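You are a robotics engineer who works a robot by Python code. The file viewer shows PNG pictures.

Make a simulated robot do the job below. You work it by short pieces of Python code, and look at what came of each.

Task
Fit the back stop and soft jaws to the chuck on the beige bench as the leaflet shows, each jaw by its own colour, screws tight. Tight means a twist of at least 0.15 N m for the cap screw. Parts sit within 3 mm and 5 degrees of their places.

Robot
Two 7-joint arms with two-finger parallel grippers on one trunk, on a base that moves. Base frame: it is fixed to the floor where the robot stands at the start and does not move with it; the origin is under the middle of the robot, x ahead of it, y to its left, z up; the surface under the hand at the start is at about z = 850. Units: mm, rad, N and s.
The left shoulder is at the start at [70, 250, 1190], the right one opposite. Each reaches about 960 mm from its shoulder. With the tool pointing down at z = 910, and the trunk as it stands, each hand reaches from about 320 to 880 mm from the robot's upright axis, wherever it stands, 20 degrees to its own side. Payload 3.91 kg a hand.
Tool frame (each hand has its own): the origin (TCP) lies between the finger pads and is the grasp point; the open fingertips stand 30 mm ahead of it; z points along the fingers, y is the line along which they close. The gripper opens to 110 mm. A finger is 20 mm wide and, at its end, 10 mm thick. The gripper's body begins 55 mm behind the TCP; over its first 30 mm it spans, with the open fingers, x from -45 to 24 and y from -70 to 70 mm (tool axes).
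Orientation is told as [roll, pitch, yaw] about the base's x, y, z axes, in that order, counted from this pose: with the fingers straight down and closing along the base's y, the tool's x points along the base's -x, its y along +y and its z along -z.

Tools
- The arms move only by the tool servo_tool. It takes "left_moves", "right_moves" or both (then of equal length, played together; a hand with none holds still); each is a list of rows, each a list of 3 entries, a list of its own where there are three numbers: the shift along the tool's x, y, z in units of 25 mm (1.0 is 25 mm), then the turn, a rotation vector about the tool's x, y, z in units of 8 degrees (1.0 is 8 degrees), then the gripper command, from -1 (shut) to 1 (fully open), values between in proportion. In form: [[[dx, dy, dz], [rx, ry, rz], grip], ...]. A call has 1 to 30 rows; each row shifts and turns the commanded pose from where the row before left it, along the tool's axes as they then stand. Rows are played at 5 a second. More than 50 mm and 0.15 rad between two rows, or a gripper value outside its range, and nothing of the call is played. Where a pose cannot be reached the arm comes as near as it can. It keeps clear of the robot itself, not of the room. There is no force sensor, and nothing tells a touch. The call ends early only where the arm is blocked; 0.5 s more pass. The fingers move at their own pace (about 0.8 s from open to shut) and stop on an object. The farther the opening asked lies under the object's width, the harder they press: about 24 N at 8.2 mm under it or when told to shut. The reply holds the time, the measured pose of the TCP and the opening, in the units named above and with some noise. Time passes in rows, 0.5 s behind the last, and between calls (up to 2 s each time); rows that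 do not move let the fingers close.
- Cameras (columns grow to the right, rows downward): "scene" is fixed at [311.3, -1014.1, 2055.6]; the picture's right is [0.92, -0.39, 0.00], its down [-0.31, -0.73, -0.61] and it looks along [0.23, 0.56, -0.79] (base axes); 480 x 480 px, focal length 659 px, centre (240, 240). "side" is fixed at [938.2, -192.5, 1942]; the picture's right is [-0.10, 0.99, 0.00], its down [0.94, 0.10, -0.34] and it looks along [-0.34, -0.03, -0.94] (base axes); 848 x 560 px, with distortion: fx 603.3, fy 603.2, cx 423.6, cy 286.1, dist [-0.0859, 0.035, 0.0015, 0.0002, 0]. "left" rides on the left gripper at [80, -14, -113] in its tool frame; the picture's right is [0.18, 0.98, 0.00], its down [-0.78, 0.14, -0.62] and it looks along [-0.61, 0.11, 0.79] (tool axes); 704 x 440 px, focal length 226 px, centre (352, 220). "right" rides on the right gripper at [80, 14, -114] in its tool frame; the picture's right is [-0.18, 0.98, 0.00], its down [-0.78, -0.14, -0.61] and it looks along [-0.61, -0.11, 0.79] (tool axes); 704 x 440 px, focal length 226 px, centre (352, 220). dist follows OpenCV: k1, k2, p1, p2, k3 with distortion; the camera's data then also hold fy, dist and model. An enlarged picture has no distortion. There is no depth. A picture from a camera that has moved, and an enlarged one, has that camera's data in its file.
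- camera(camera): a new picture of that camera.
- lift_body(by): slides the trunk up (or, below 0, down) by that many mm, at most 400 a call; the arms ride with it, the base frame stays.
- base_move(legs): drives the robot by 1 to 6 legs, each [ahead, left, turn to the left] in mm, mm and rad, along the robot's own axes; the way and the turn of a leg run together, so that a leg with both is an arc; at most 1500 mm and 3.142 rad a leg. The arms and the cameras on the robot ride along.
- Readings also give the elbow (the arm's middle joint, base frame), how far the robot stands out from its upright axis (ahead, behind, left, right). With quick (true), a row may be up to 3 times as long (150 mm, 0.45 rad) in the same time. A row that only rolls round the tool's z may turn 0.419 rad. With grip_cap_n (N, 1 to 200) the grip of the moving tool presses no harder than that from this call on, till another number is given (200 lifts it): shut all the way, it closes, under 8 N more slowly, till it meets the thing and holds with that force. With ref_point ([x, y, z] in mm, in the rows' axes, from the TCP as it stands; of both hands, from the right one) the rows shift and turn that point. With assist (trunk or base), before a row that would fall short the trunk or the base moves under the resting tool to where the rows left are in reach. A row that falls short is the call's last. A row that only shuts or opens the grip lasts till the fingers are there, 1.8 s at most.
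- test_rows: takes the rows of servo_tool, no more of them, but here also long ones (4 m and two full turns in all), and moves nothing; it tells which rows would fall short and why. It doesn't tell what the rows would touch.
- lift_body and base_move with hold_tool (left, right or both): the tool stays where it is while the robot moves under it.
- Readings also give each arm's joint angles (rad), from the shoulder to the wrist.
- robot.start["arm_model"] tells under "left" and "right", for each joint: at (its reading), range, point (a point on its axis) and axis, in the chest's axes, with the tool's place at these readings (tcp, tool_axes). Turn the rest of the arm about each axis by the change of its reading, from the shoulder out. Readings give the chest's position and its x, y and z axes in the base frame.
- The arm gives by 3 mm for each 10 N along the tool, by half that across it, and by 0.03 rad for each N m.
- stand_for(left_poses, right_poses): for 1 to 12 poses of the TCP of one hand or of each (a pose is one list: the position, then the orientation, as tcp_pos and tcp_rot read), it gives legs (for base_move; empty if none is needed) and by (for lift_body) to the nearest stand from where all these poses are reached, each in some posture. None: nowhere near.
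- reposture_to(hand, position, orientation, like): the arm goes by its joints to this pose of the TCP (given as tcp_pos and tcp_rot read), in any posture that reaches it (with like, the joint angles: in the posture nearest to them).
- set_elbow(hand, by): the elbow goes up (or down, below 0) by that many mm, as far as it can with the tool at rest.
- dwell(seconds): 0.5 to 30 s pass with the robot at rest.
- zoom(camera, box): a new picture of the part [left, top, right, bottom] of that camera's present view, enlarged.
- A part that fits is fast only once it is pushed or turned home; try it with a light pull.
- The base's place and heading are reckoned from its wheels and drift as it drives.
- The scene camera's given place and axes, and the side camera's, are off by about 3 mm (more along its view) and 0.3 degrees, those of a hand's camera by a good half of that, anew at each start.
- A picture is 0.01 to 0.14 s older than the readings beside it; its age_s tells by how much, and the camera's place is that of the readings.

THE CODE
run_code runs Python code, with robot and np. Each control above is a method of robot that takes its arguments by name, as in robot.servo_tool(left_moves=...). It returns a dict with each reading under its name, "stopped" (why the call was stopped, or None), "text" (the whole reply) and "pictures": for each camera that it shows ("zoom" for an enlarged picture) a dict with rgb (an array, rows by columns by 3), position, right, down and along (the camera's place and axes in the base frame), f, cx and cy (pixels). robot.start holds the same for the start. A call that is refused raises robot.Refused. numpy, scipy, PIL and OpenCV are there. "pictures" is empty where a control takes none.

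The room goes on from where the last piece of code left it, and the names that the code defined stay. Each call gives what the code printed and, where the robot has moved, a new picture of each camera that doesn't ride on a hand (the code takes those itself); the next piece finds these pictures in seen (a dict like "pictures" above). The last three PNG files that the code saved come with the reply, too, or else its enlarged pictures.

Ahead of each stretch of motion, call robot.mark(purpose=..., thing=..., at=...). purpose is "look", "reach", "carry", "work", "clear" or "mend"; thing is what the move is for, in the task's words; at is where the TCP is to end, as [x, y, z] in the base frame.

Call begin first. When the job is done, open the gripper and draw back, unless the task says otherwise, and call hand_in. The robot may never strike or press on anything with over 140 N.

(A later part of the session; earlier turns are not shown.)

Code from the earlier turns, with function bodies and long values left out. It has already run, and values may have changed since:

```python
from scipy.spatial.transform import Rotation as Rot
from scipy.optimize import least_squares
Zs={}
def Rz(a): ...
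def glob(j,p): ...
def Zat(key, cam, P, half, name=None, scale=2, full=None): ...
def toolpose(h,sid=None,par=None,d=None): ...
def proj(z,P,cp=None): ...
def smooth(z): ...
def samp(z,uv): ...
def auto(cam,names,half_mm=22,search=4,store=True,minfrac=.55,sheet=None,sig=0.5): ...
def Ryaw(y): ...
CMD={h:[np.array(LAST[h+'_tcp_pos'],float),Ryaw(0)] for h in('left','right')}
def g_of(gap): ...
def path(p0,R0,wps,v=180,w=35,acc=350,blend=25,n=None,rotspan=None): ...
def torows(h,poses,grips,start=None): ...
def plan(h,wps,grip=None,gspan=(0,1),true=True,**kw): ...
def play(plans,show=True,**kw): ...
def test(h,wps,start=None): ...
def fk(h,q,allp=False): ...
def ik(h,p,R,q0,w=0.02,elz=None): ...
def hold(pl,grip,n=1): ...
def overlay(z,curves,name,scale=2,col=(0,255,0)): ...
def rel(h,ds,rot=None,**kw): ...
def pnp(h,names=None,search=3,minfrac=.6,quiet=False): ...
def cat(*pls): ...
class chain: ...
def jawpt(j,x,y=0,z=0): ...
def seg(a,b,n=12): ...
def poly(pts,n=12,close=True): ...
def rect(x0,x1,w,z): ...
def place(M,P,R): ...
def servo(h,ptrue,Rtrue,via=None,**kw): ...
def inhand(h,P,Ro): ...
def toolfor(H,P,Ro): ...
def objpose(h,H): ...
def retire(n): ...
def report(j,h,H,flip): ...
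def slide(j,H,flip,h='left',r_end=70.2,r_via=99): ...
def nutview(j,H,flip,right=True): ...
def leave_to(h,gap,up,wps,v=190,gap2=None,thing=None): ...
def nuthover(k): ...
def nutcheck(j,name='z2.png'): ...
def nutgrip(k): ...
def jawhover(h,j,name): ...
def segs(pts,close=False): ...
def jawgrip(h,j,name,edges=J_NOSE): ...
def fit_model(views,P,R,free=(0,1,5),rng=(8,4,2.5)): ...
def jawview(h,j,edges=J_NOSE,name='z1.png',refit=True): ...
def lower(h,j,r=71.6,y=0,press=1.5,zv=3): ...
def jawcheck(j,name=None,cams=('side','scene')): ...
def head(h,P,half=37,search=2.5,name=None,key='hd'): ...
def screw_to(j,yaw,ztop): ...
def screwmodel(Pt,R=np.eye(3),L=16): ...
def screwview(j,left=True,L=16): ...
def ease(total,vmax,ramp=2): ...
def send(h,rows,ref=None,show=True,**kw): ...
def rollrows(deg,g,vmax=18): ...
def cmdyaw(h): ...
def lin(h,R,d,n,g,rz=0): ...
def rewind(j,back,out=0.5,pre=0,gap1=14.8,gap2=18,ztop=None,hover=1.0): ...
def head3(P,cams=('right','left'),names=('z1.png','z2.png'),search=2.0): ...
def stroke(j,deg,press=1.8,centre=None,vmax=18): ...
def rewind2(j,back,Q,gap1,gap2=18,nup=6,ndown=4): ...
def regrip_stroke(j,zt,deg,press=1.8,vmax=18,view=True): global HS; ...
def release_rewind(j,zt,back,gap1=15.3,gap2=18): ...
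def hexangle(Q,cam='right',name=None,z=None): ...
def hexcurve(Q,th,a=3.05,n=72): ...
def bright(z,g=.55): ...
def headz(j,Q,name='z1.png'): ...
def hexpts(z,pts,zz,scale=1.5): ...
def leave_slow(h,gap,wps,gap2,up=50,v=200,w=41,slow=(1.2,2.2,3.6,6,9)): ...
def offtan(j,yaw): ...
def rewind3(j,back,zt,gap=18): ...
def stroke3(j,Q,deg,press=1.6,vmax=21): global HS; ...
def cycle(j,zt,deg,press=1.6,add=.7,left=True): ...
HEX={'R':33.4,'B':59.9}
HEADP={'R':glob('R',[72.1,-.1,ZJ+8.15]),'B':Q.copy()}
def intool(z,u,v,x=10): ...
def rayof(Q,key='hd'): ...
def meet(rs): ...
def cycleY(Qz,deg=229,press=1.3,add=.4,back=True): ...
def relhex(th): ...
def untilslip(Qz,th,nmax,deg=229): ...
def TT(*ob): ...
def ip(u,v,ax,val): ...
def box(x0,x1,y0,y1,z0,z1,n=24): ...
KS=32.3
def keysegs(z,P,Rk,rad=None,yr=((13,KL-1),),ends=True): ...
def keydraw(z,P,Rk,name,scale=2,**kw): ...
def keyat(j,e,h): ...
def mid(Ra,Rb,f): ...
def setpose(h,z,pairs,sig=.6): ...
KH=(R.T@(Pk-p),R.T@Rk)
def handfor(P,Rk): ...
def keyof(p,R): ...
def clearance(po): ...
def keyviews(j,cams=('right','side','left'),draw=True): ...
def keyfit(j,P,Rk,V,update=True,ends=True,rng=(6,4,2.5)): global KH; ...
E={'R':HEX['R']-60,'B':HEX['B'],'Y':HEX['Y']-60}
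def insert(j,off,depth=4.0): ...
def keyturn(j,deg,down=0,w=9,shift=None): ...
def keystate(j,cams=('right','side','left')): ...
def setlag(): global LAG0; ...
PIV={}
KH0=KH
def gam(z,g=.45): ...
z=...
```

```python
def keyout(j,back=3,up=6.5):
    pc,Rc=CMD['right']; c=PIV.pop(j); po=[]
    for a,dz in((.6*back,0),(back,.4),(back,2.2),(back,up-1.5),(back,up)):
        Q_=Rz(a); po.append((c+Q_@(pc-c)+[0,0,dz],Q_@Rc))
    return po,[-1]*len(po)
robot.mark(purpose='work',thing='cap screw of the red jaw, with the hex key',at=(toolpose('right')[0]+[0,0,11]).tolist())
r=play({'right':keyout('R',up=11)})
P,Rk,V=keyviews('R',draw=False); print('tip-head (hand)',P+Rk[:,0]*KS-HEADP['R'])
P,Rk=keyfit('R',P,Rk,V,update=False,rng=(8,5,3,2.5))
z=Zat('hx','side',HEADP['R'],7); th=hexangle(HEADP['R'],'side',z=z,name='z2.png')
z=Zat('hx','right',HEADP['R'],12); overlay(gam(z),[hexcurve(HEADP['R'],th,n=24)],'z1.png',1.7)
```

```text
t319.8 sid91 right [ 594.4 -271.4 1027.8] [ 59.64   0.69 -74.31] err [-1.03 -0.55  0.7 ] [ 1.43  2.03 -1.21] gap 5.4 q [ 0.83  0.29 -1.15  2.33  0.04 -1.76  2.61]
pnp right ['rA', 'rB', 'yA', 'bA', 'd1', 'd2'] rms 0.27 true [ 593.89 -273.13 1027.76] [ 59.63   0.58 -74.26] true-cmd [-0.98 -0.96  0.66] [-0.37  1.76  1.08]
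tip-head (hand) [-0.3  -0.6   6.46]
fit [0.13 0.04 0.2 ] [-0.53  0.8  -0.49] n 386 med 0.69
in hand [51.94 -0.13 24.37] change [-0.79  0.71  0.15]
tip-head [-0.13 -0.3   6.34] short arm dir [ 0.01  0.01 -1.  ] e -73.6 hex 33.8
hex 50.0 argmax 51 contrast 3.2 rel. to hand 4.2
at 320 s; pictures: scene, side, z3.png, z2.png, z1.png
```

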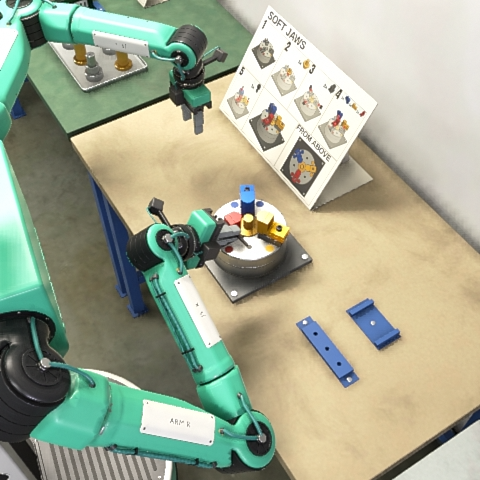

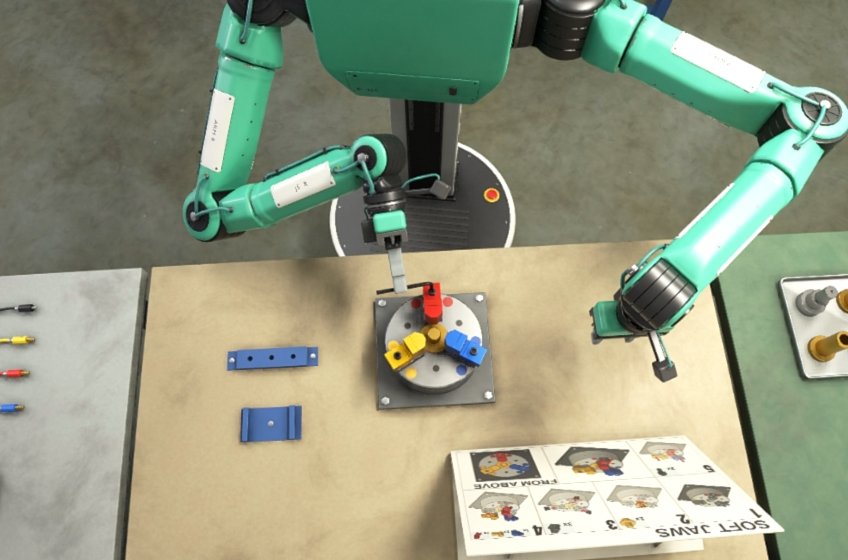

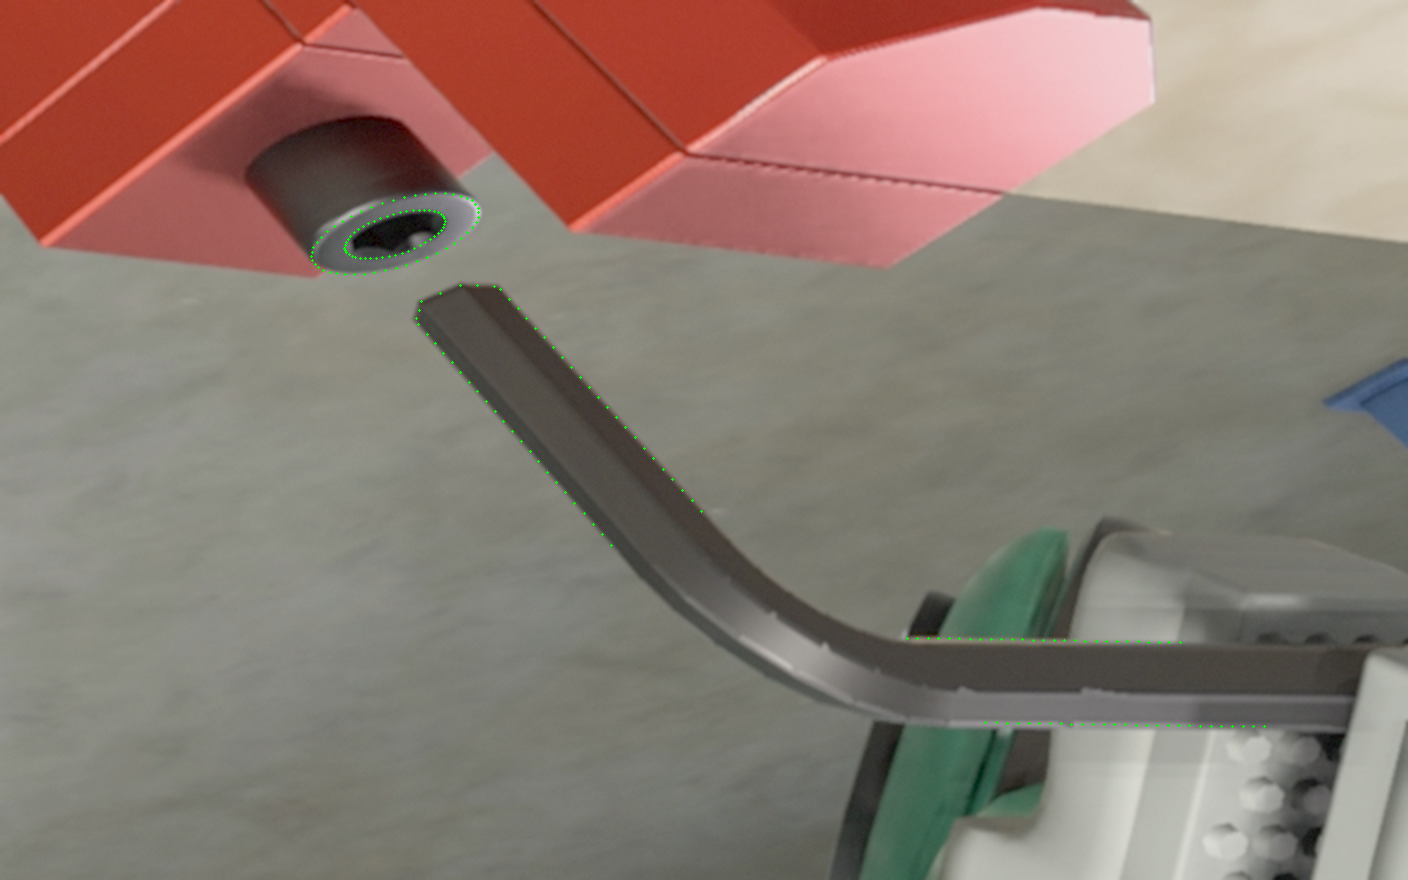

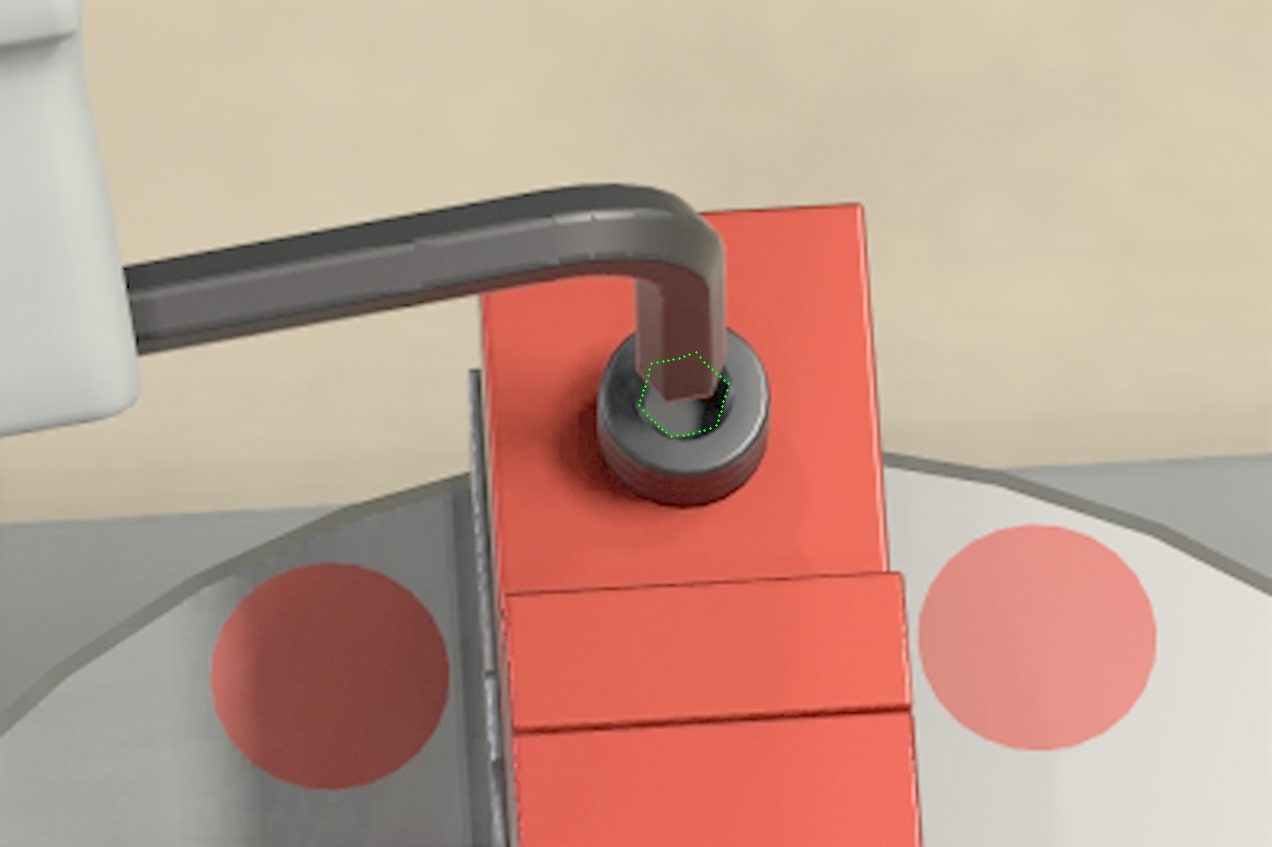

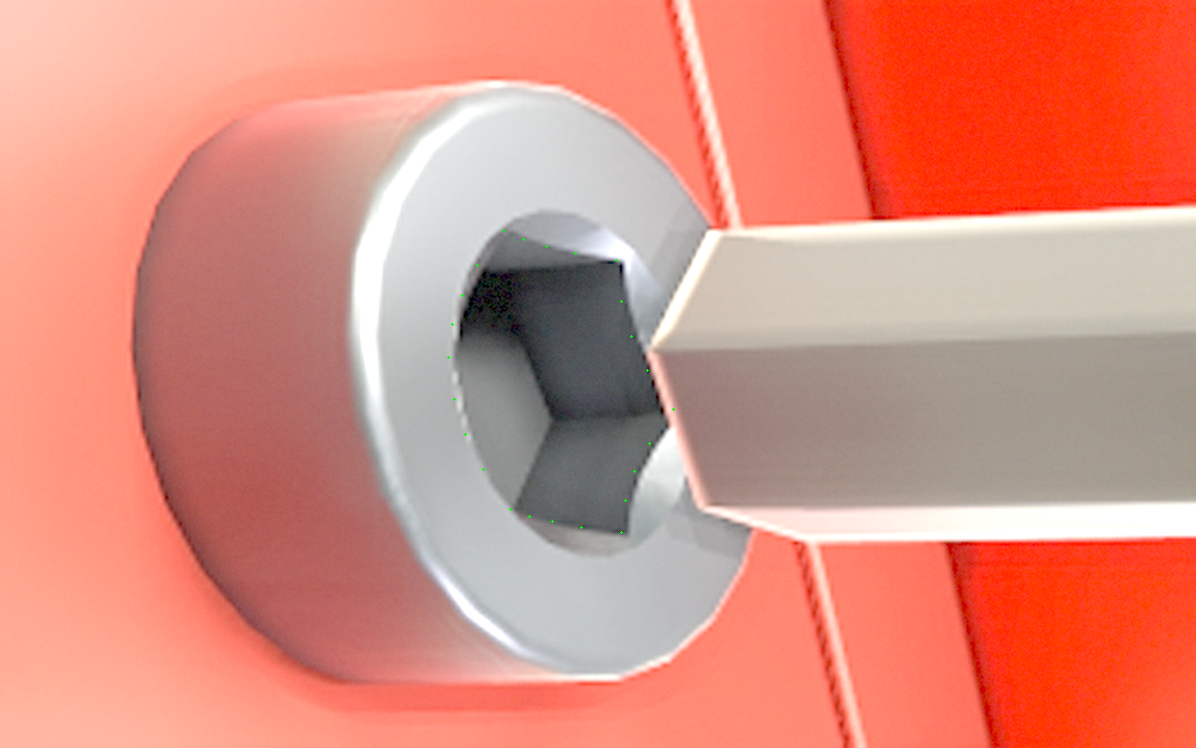

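```python
def setKH(P,Rk,wt=1):
    global KH
    p,R=toolpose('right'); KH=(KH[0]+wt*(R.T@(P-p)-KH[0]),mid(KH[1],R.T@Rk,wt))
setKH(P,Rk,.6); HEX['R']=50.; E['R']=-10.
def swingback(j,e0,e1,h0,h1=1.8):
    p,R=toolpose('right'); pc,Rc=CMD['right']; lagp=p-pc; dR=R@Rc.T; n=max(4,int(np.ceil(abs(e1-e0)/7))+1); w=np.sin(np.pi*(np.arange(n)+.5)/n)+.6; f=np.cumsum(w)/w.sum(); po=[]
    for x in f:
        a,B=handfor(*keyat(j,e0+(e1-e0)*x,h0+(h1-h0)*max(0,(x-.6)/.4))); po.append((a-lagp,dR.T@B))
    return po,[-1]*n
pl=swingback('R',-73.6,-10,6.4); print(max(np.degrees(Rot.from_matrix(pl[0][i+1][1]@pl[0][i][1].T).magnitude()) for i in range(len(pl[0])-1)),[c[0] for c in clearance(pl[0])])
r=play({'right':pl})
P,Rk,V=keyviews('R',draw=False); offh=P+Rk[:,0]*KS-HEADP['R']; print('tip-head (hand)',offh)
P,Rk=keyfit('R',P,Rk,V,update=False,ends=False,rng=(5,3,2.5)); offv=P+Rk[:,0]*KS-HEADP['R']
```

```text
7.467706252525638 [5, 5, 5, 5, 5, 5, 4, 3, 2, 1, 0]
t322.5 sid92 right [ 649.3 -243.8 1024.4] [ 59.01   0.29 -10.43] err [0.01 0.5  1.31] [-1.56  4.16  0.36] gap 5.4 q [ 1.06  0.58 -1.14  1.96  1.4  -0.82  1.38]
pnp right ['rA', 'yA', 'd1'] rms 0.25 true [ 648.82 -245.78 1024.01] [ 59.01   0.29 -10.53] true-cmd [ 0.04 -0.1   0.92] [-1.68  4.33 -0.21]
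tip-head (hand) [0.98 0.79 2.15]
fit [-0.24  0.16  0.17] [-0.04 -0.12 -0.62] n 244 med 0.37
in hand [51.8   0.07 24.15] change [0.12 0.35 0.51]
tip-head [0.76 0.59 2.38] short arm dir [-0.01 -0.   -1.  ] e -10.0 hex 50.0
at 322 s; pictures: scene, side, z1.png, z2.png, z3.png
```

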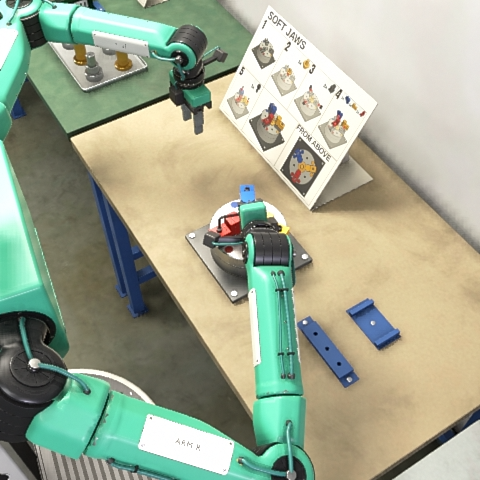

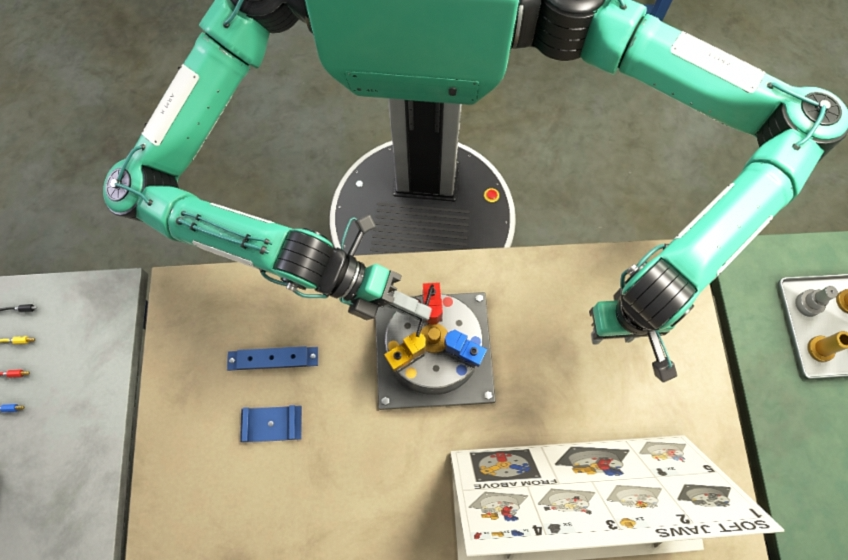

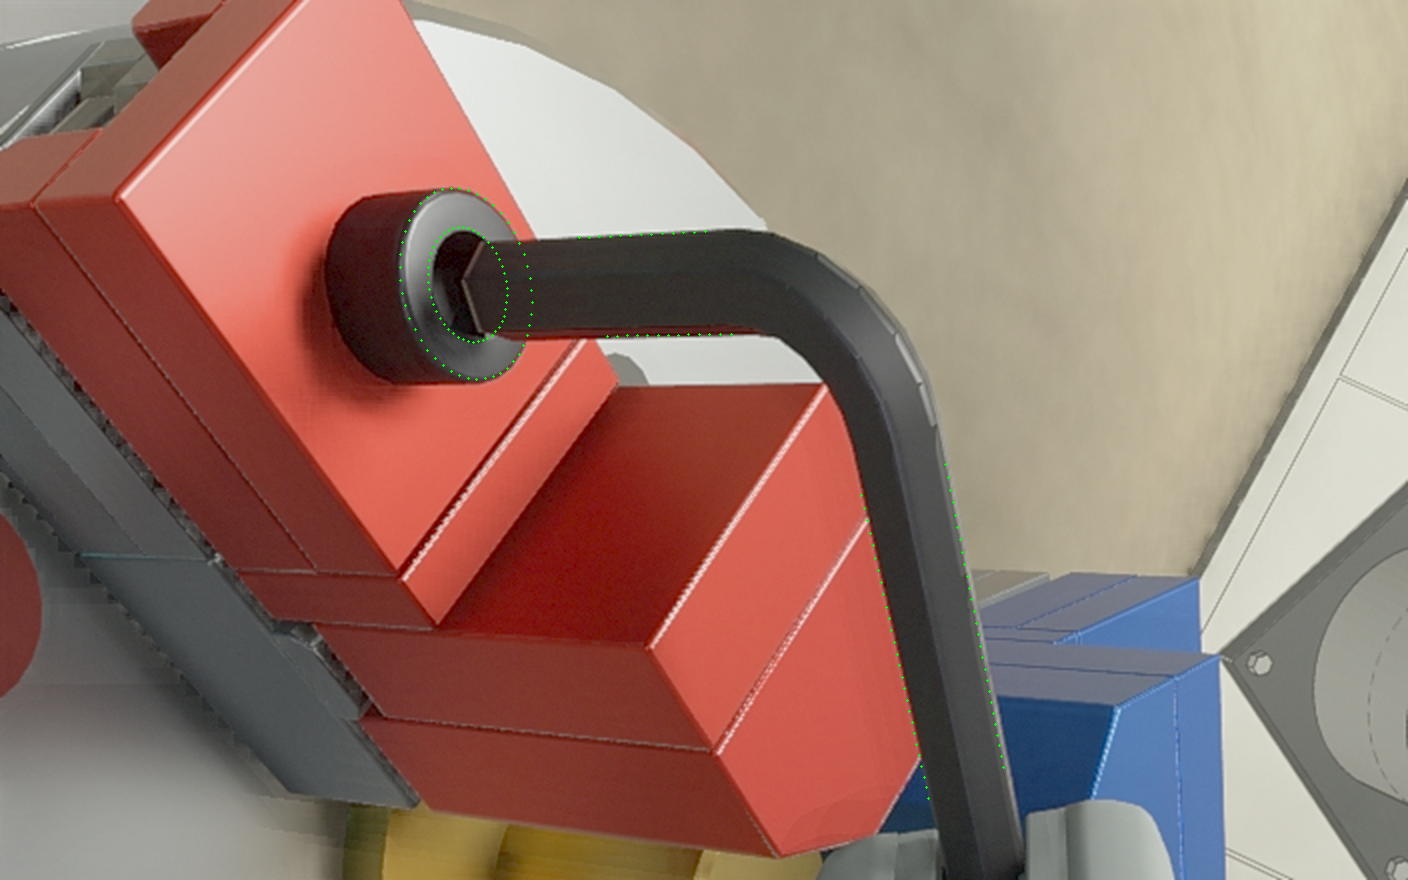

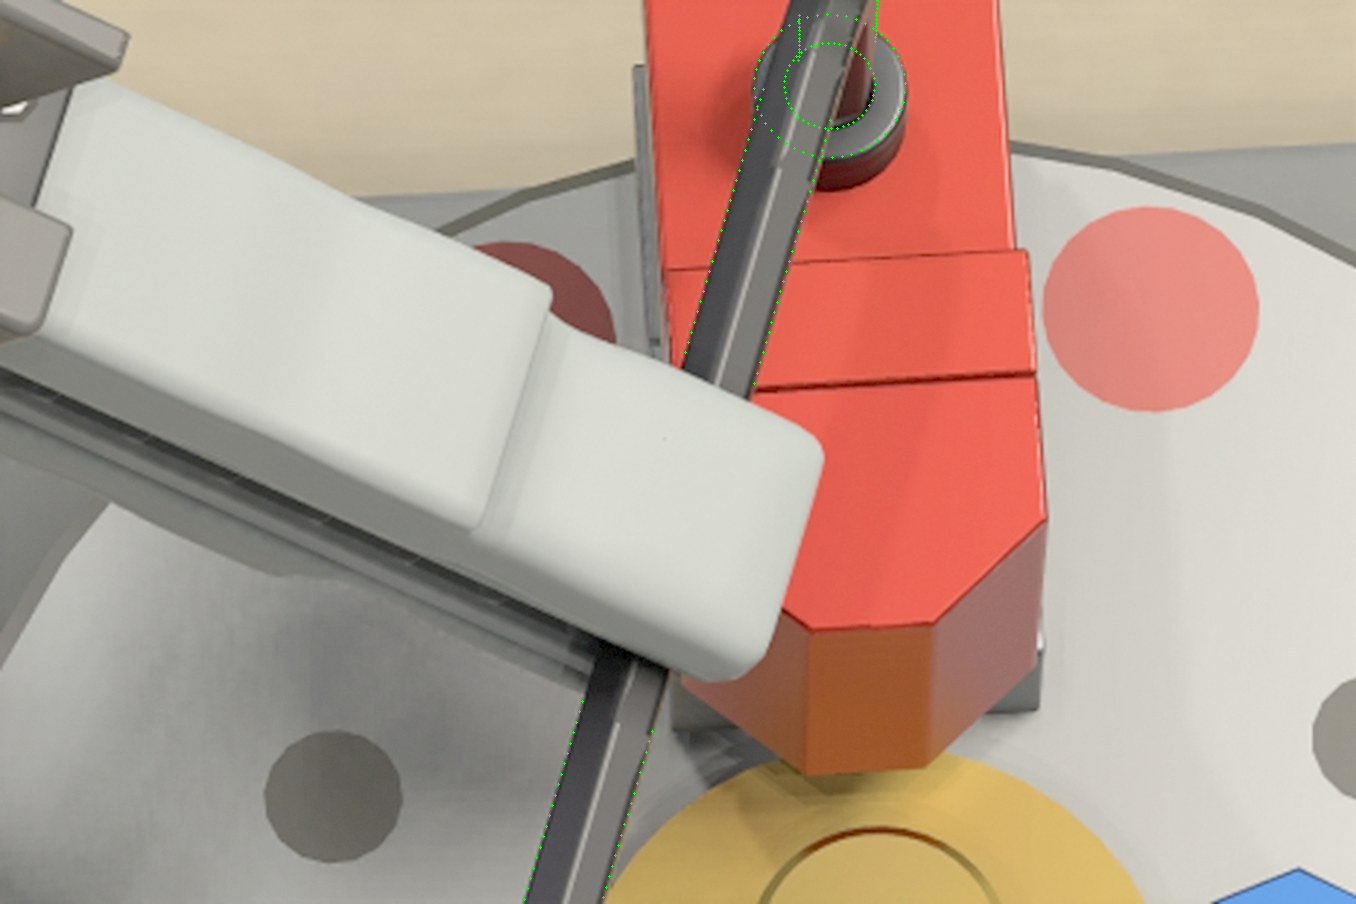

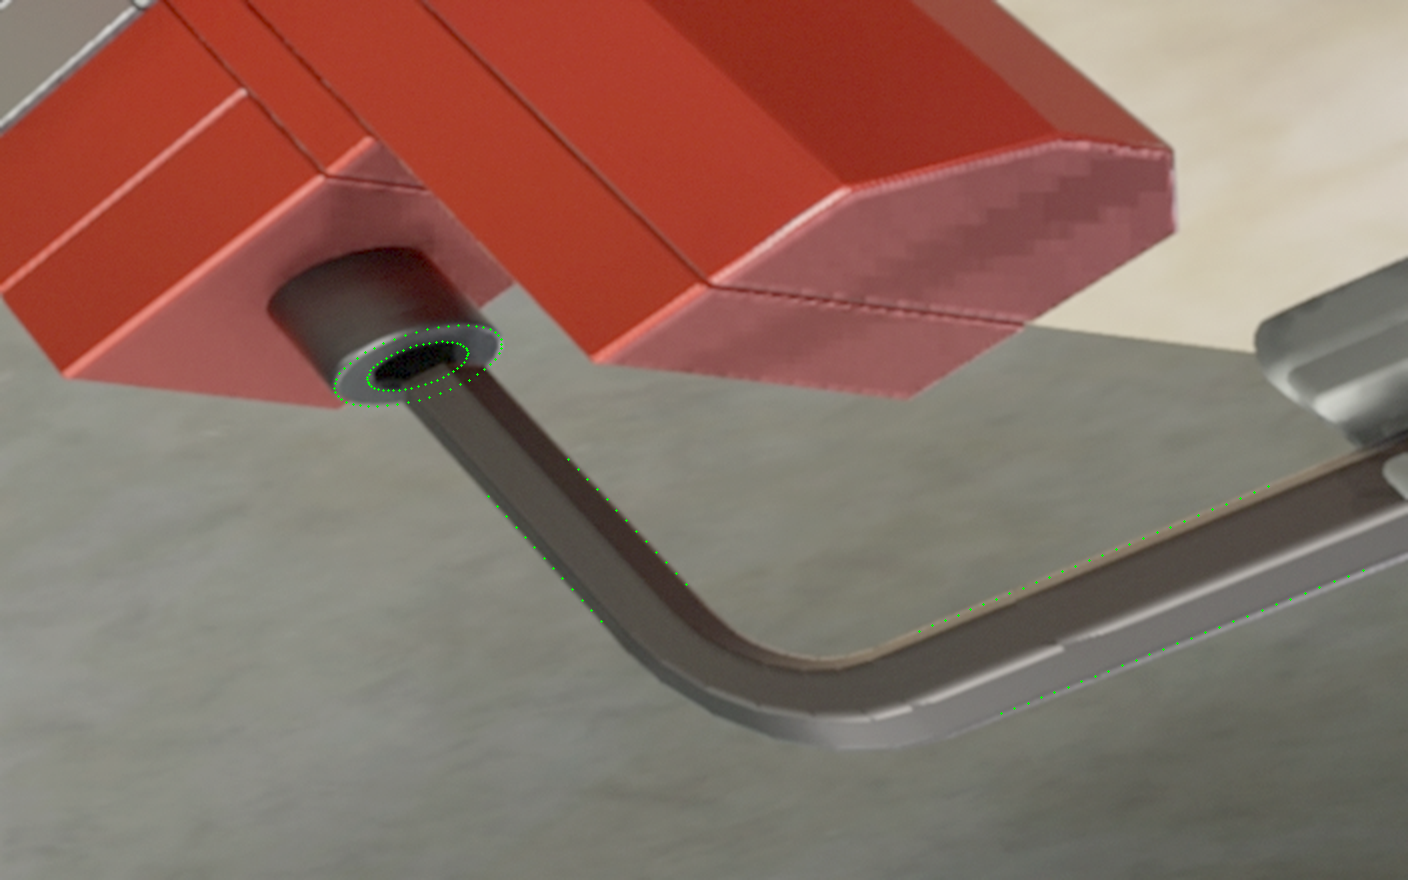

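```python
r=insert('R',(offh+offv)/2*[.85,.85,1],3.9)
setlag() if pnp('right',minfrac=.5,quiet=True) else 0
P,Rk=keystate('R')
tip=P+Rk[:,0]*KS-HEADP['R']
if tip[2]<-3:
    r=keyturn('R',24,down=.6,w=18); P,Rk=keystate('R')
```

```text
t323.5 sid93 right [ 647.8 -245.  1019. ] [ 59.01   0.23 -10.49] err [-0.75 -0.11  2.07] [-1.74  3.18 -0.64] gap 5.4 q [ 1.05  0.58 -1.14  1.96  1.39 -0.82  1.37]
pnp right ['rA', 'yA', 'd1'] rms 0.35 true [ 648.   -246.13 1017.62] [ 59.03   0.25 -10.6 ] true-cmd [-0.04  0.13  0.69] [-1.45  3.51 -1.42]
fit [-0.01  0.24  0.01] [-0.04  2.06 -0.32] n 257 med 0.42
in hand [51.72 -0.04 24.4 ] change [-2.06  0.21  0.26]
tip-head [ 0.5   1.63 -4.25] short arm dir [-0.    0.04 -1.  ] e -10.1 hex 50.0
LAG back 0.02 along 0.00 up -0.03  rot [-0.  -0.1  0.2] e hand -10.1
t325.1 sid94 right [ 632.2 -260.3 1017.5] [ 59.47  -0.11 -34.38] err [-0.21  1.38  1.17] [ 2.91 -5.86  1.24] gap 5.5 q [ 0.93  0.57 -1.09  2.18  0.72 -0.98  2.06]
pnp right ['rA', 'yA', 'bA', 'd1', 'd2'] rms 0.30 true [ 632.2  -262.12 1017.49] [ 59.54  -0.1  -34.41] true-cmd [0.33 0.91 1.17] [ 4.04 -6.32  1.91]
fit [ 0.12 -0.06  0.87] [-0.84 -2.28 -0.09] n 251 med 0.4
in hand [52.01 -0.6  23.73] change [ 2.28  0.75 -0.37]
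tip-head [-0.22 -0.49 -4.65] short arm dir [-0.02 -0.03 -1.  ] e -33.1 hex 50.0
LAG back 0.87 along -0.12 up 0.45  rot [ 5.5 -9.9  3.5] e hand -34.0
at 325 s; pictures: scene, side, z1.png, z2.png, z3.png
```

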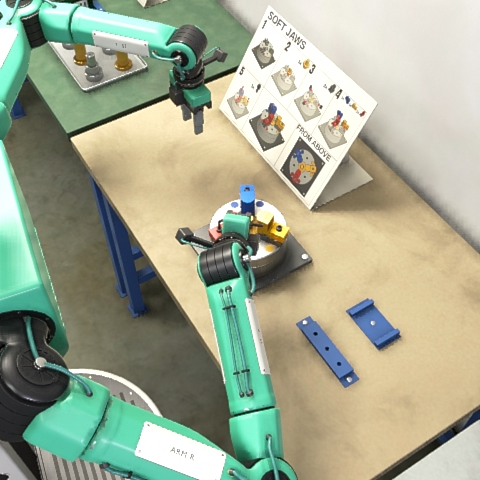

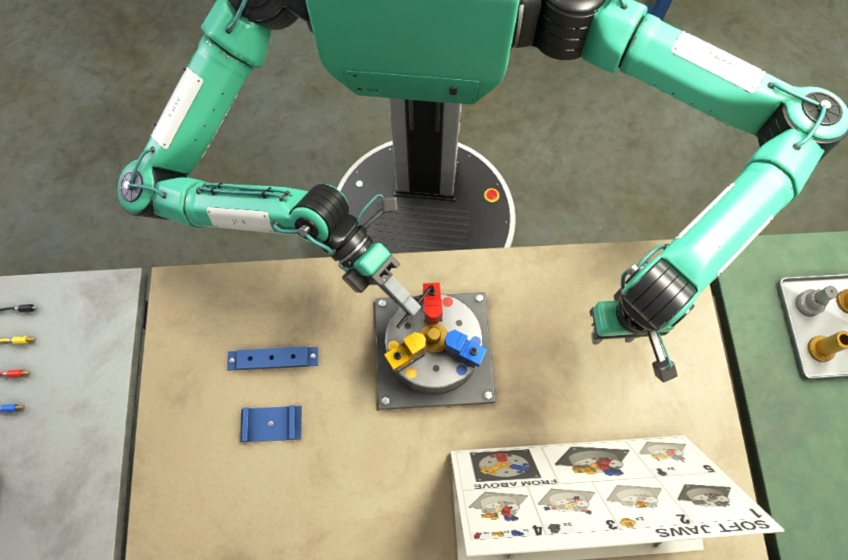

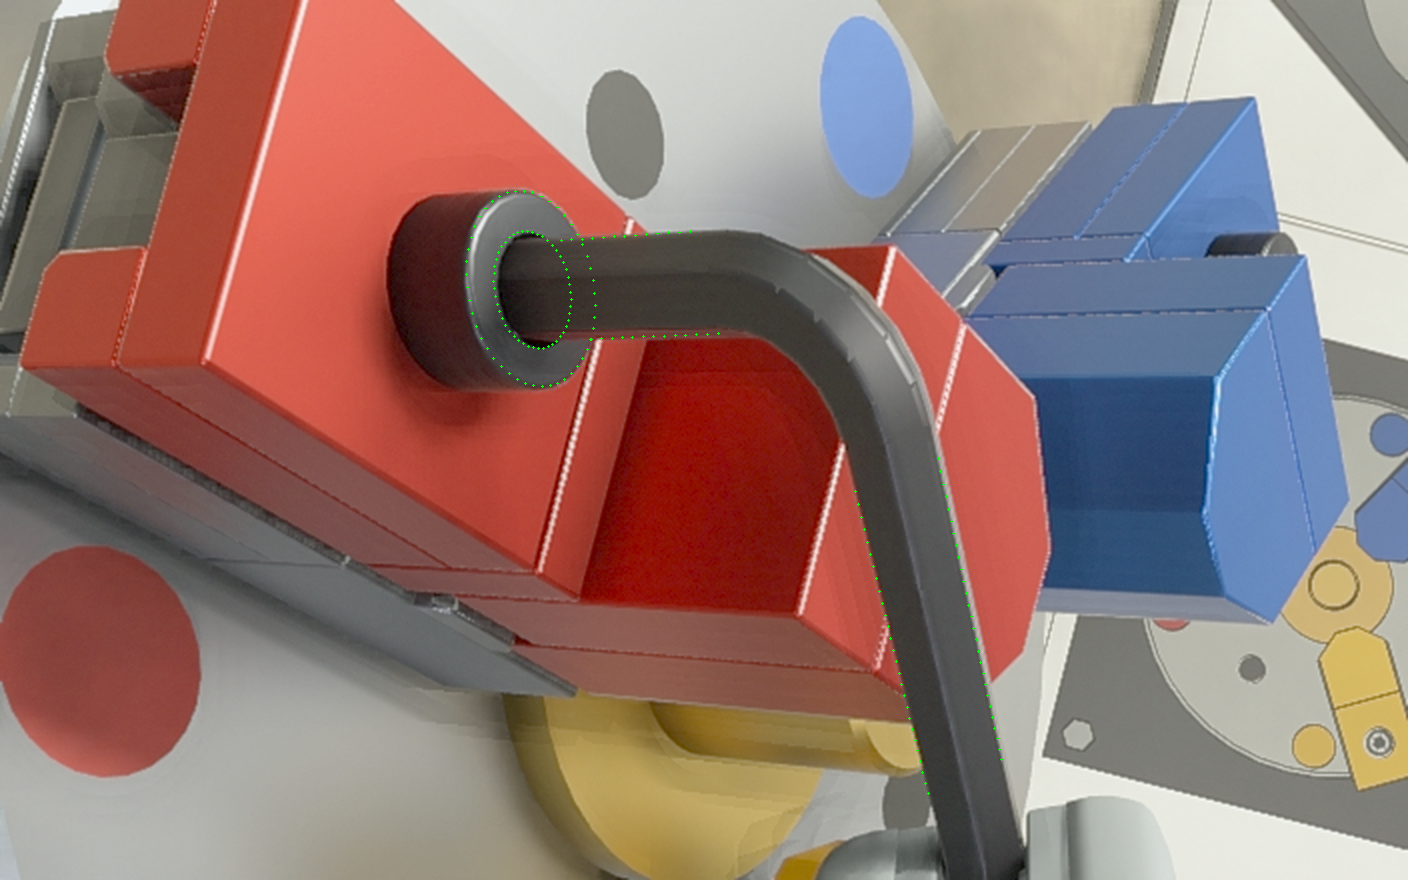

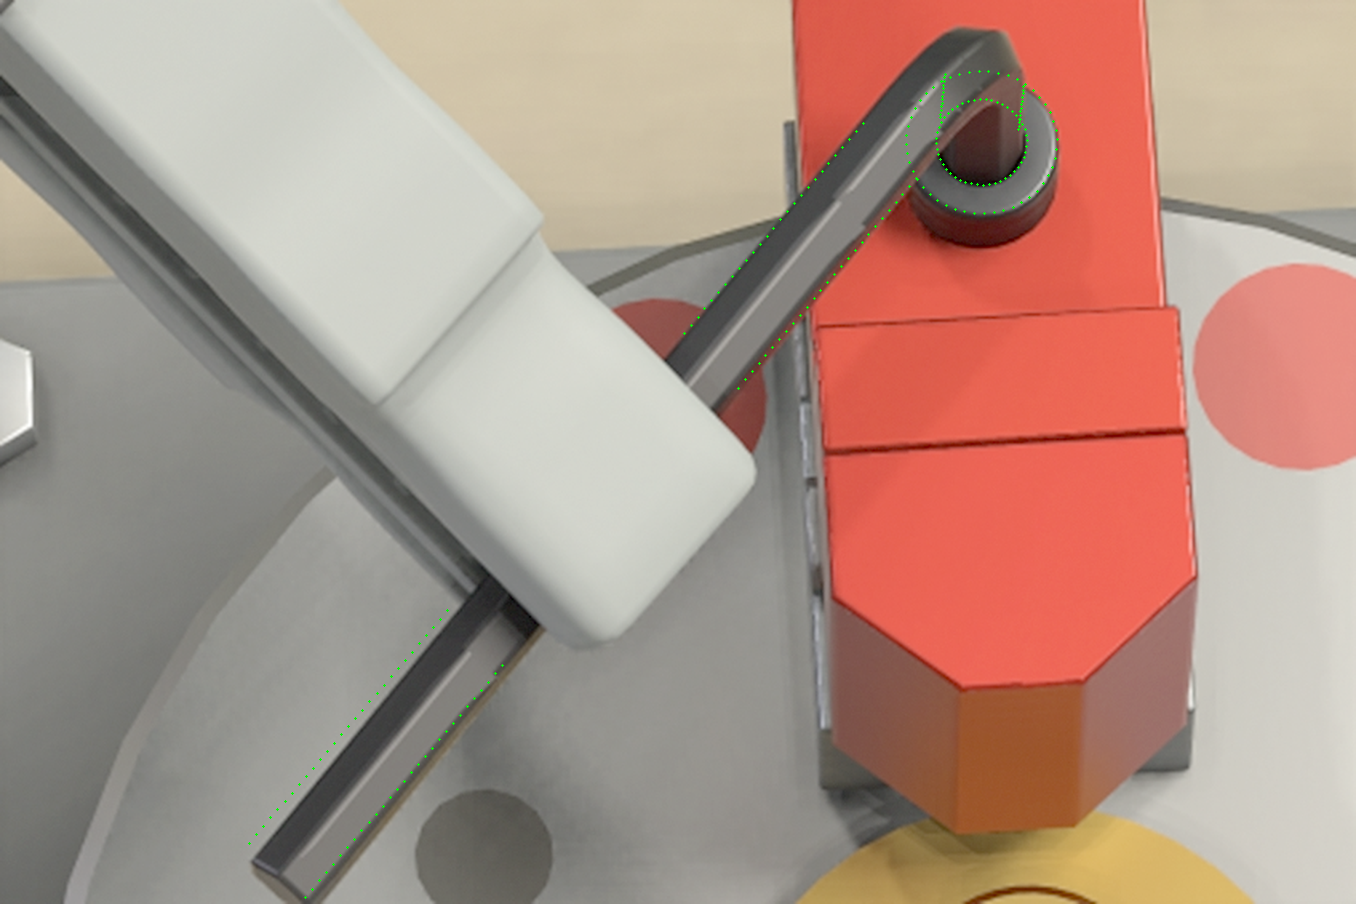

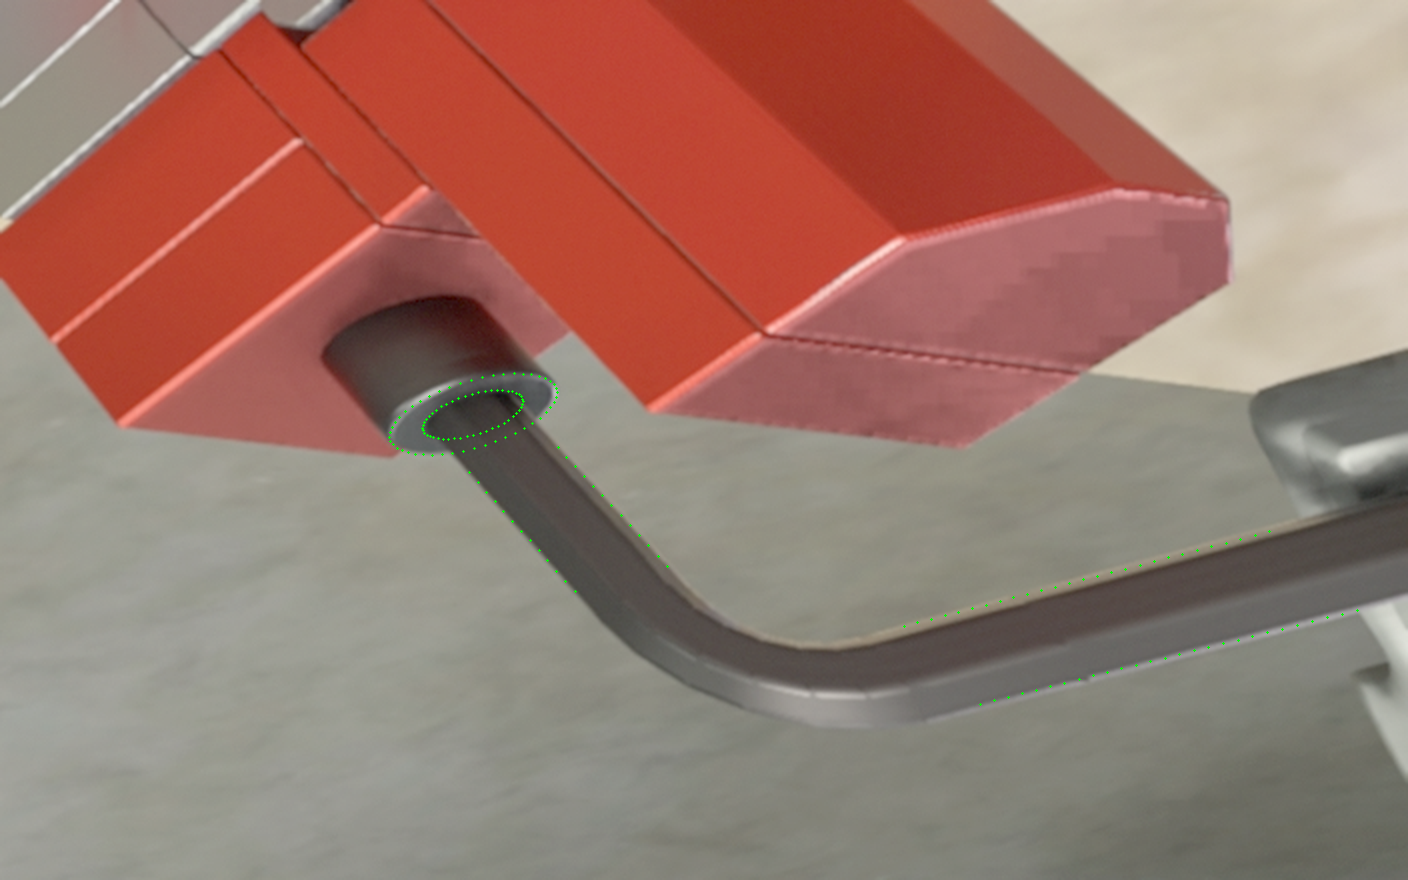

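```python
def keyaz(P,Rk,z=None,draw='z2.png'):
    z=z or Zs['kvside']; ee=Rk[:,1]; tg=np.cross([0,0,1],ee); s=np.arange(-9,9.01,.05); out=[]; dots=[]
    for y in np.r_[np.arange(15,34,1.5),np.arange(70,88,1.5)]:
        q=P+ee*y+s[:,None]*tg; uv=proj(z,q); H_,W_=z['rgb'].shape[:2]
        if uv.min()<2 or uv[:,0].max()>W_-2 or uv[:,1].max()>H_-2: continue
        v=samp(z,uv).max(-1); lo=np.percentile(v,12); i0=int(np.median(np.where(v<lo+8)[0]))
        bgl=v[max(i0-110,0):max(i0-90,1)].mean(); bgr=v[min(i0+90,len(s)-1):min(i0+110,len(s))].mean()
        a=np.where(v[max(i0-100,0):i0+1]<(bgl+lo)/2)[0]; b=np.where(v[i0:i0+100]<(bgr+lo)/2)[0]
        if len(a)==0 or len(b)==0: continue
        a=s[a[0]+max(i0-100,0)]; b=s[b[-1]+i0]
        if 5.2<b-a<7.2: out.append((y,(a+b)/2,b-a)); dots+= [P+ee*y+a*tg,P+ee*y+b*tg]
    o=np.array(out); f=least_squares(lambda x:x[0]+x[1]*o[:,0]-o[:,1],[0,0],loss='soft_l1',f_scale=.1).x
    e=np.degrees(np.arctan2(ee[1],ee[0])+f[1]); print('key azimuth %.2f'%e,'corner shift %.2f'%f[0],'n',(o[:,0]<50).sum(),(o[:,0]>50).sum())
    if draw: overlay(bright(z),[np.array(dots)],draw,1.6)
    return e
p,R=toolpose('right'); P0,Rk0=keyof(p,R); e=keyaz(P0,Rk0); eh=(R@KH0[1])[:,1]; print('pivot since grasp',e-np.degrees(np.arctan2(eh[1],eh[0])))
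```

```text
key azimuth -32.11 corner shift -1.59 n 8 12
pivot since grasp 2.160019283681322
at 325 s; pictures: z2.png
```

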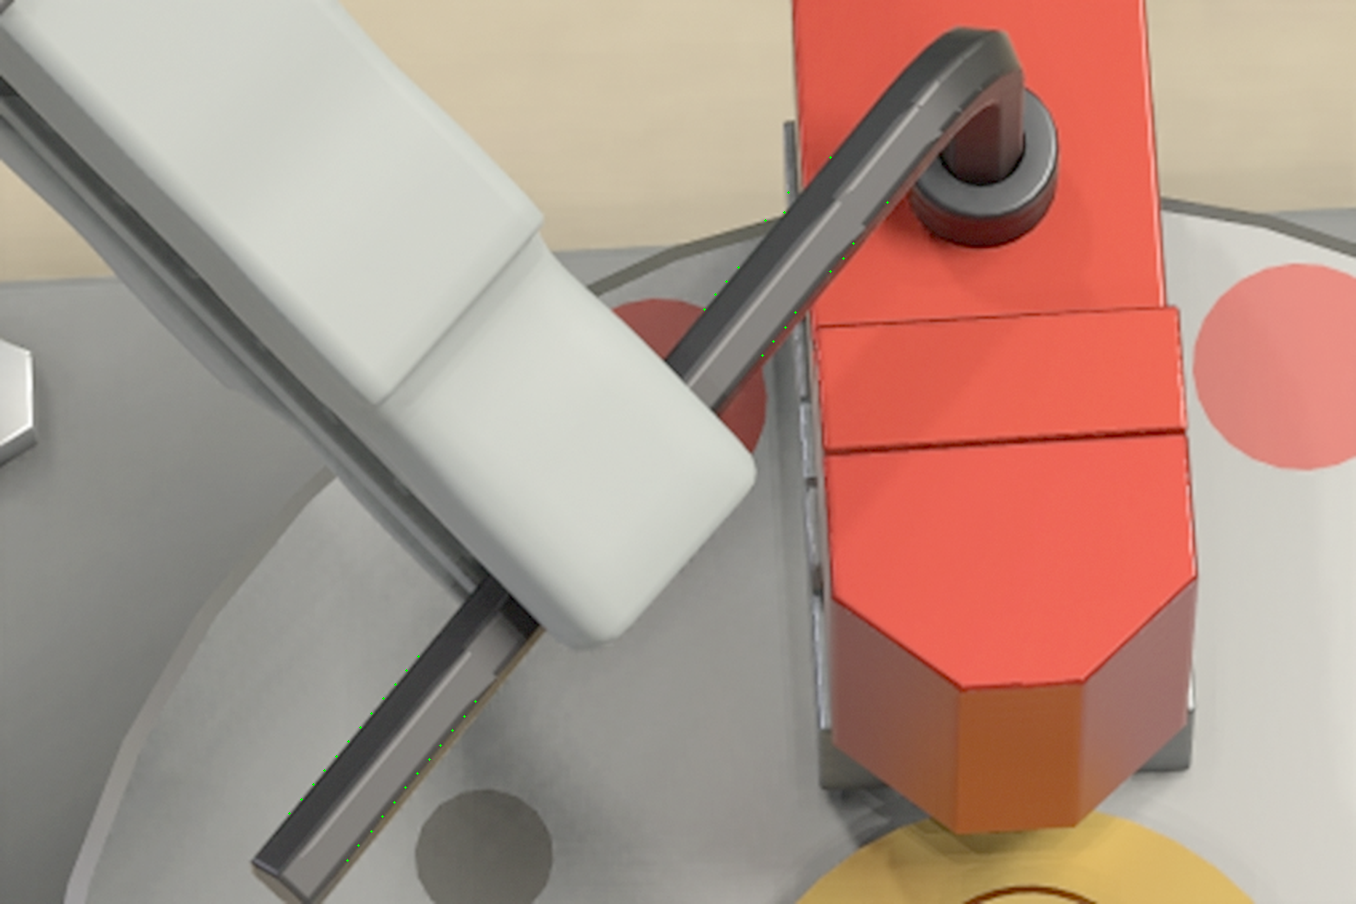

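```python
def ks(j,cams=('right','side','left')):
    global P,Rk
    P,Rk=keystate(j,cams); p,R=toolpose('right'); e=keyaz(*keyof(p,R),draw=None); eh=(R@KH0[1])[:,1]; print('PIVOT since grasp %.2f'%(e-np.degrees(np.arctan2(eh[1],eh[0])))); return e
r=keyturn('R',20,w=18); e=ks('R')
```

```text
t326.6 sid95 right [ 615.3 -269.  1018.6] [ 59.24  -0.23 -54.32] err [0.65 0.63 2.27] [-3.22 -4.41  2.3 ] gap 5.5 q [ 0.85  0.46 -1.09  2.29  0.33 -1.34  2.4 ]
pnp right ['rA', 'rB', 'yA', 'bA', 'd1', 'd2'] rms 0.35 true [ 614.82 -270.15 1017.65] [ 59.34  -0.22 -54.33] true-cmd [0.72 0.82 1.32] [-2.11 -5.74  3.31]
fit [ 0.13 -0.01  1.26] [-1.78 -0.51 -0.34] n 279 med 0.52
in hand [51.96 -0.81 23.4 ] change [ 0.52  1.7  -0.63]
tip-head [ 0.04 -0.05 -4.71] short arm dir [-0. -0. -1.] e -52.1 hex 50.0
LAG back 1.03 along -0.09 up 0.60  rot [-0.7 -9.3  4.9] e hand -53.9
key azimuth -52.06 corner shift -1.43 n 13 12
PIVOT since grasp 2.13
at 327 s; pictures: scene, side, z1.png, z2.png, z3.png
```

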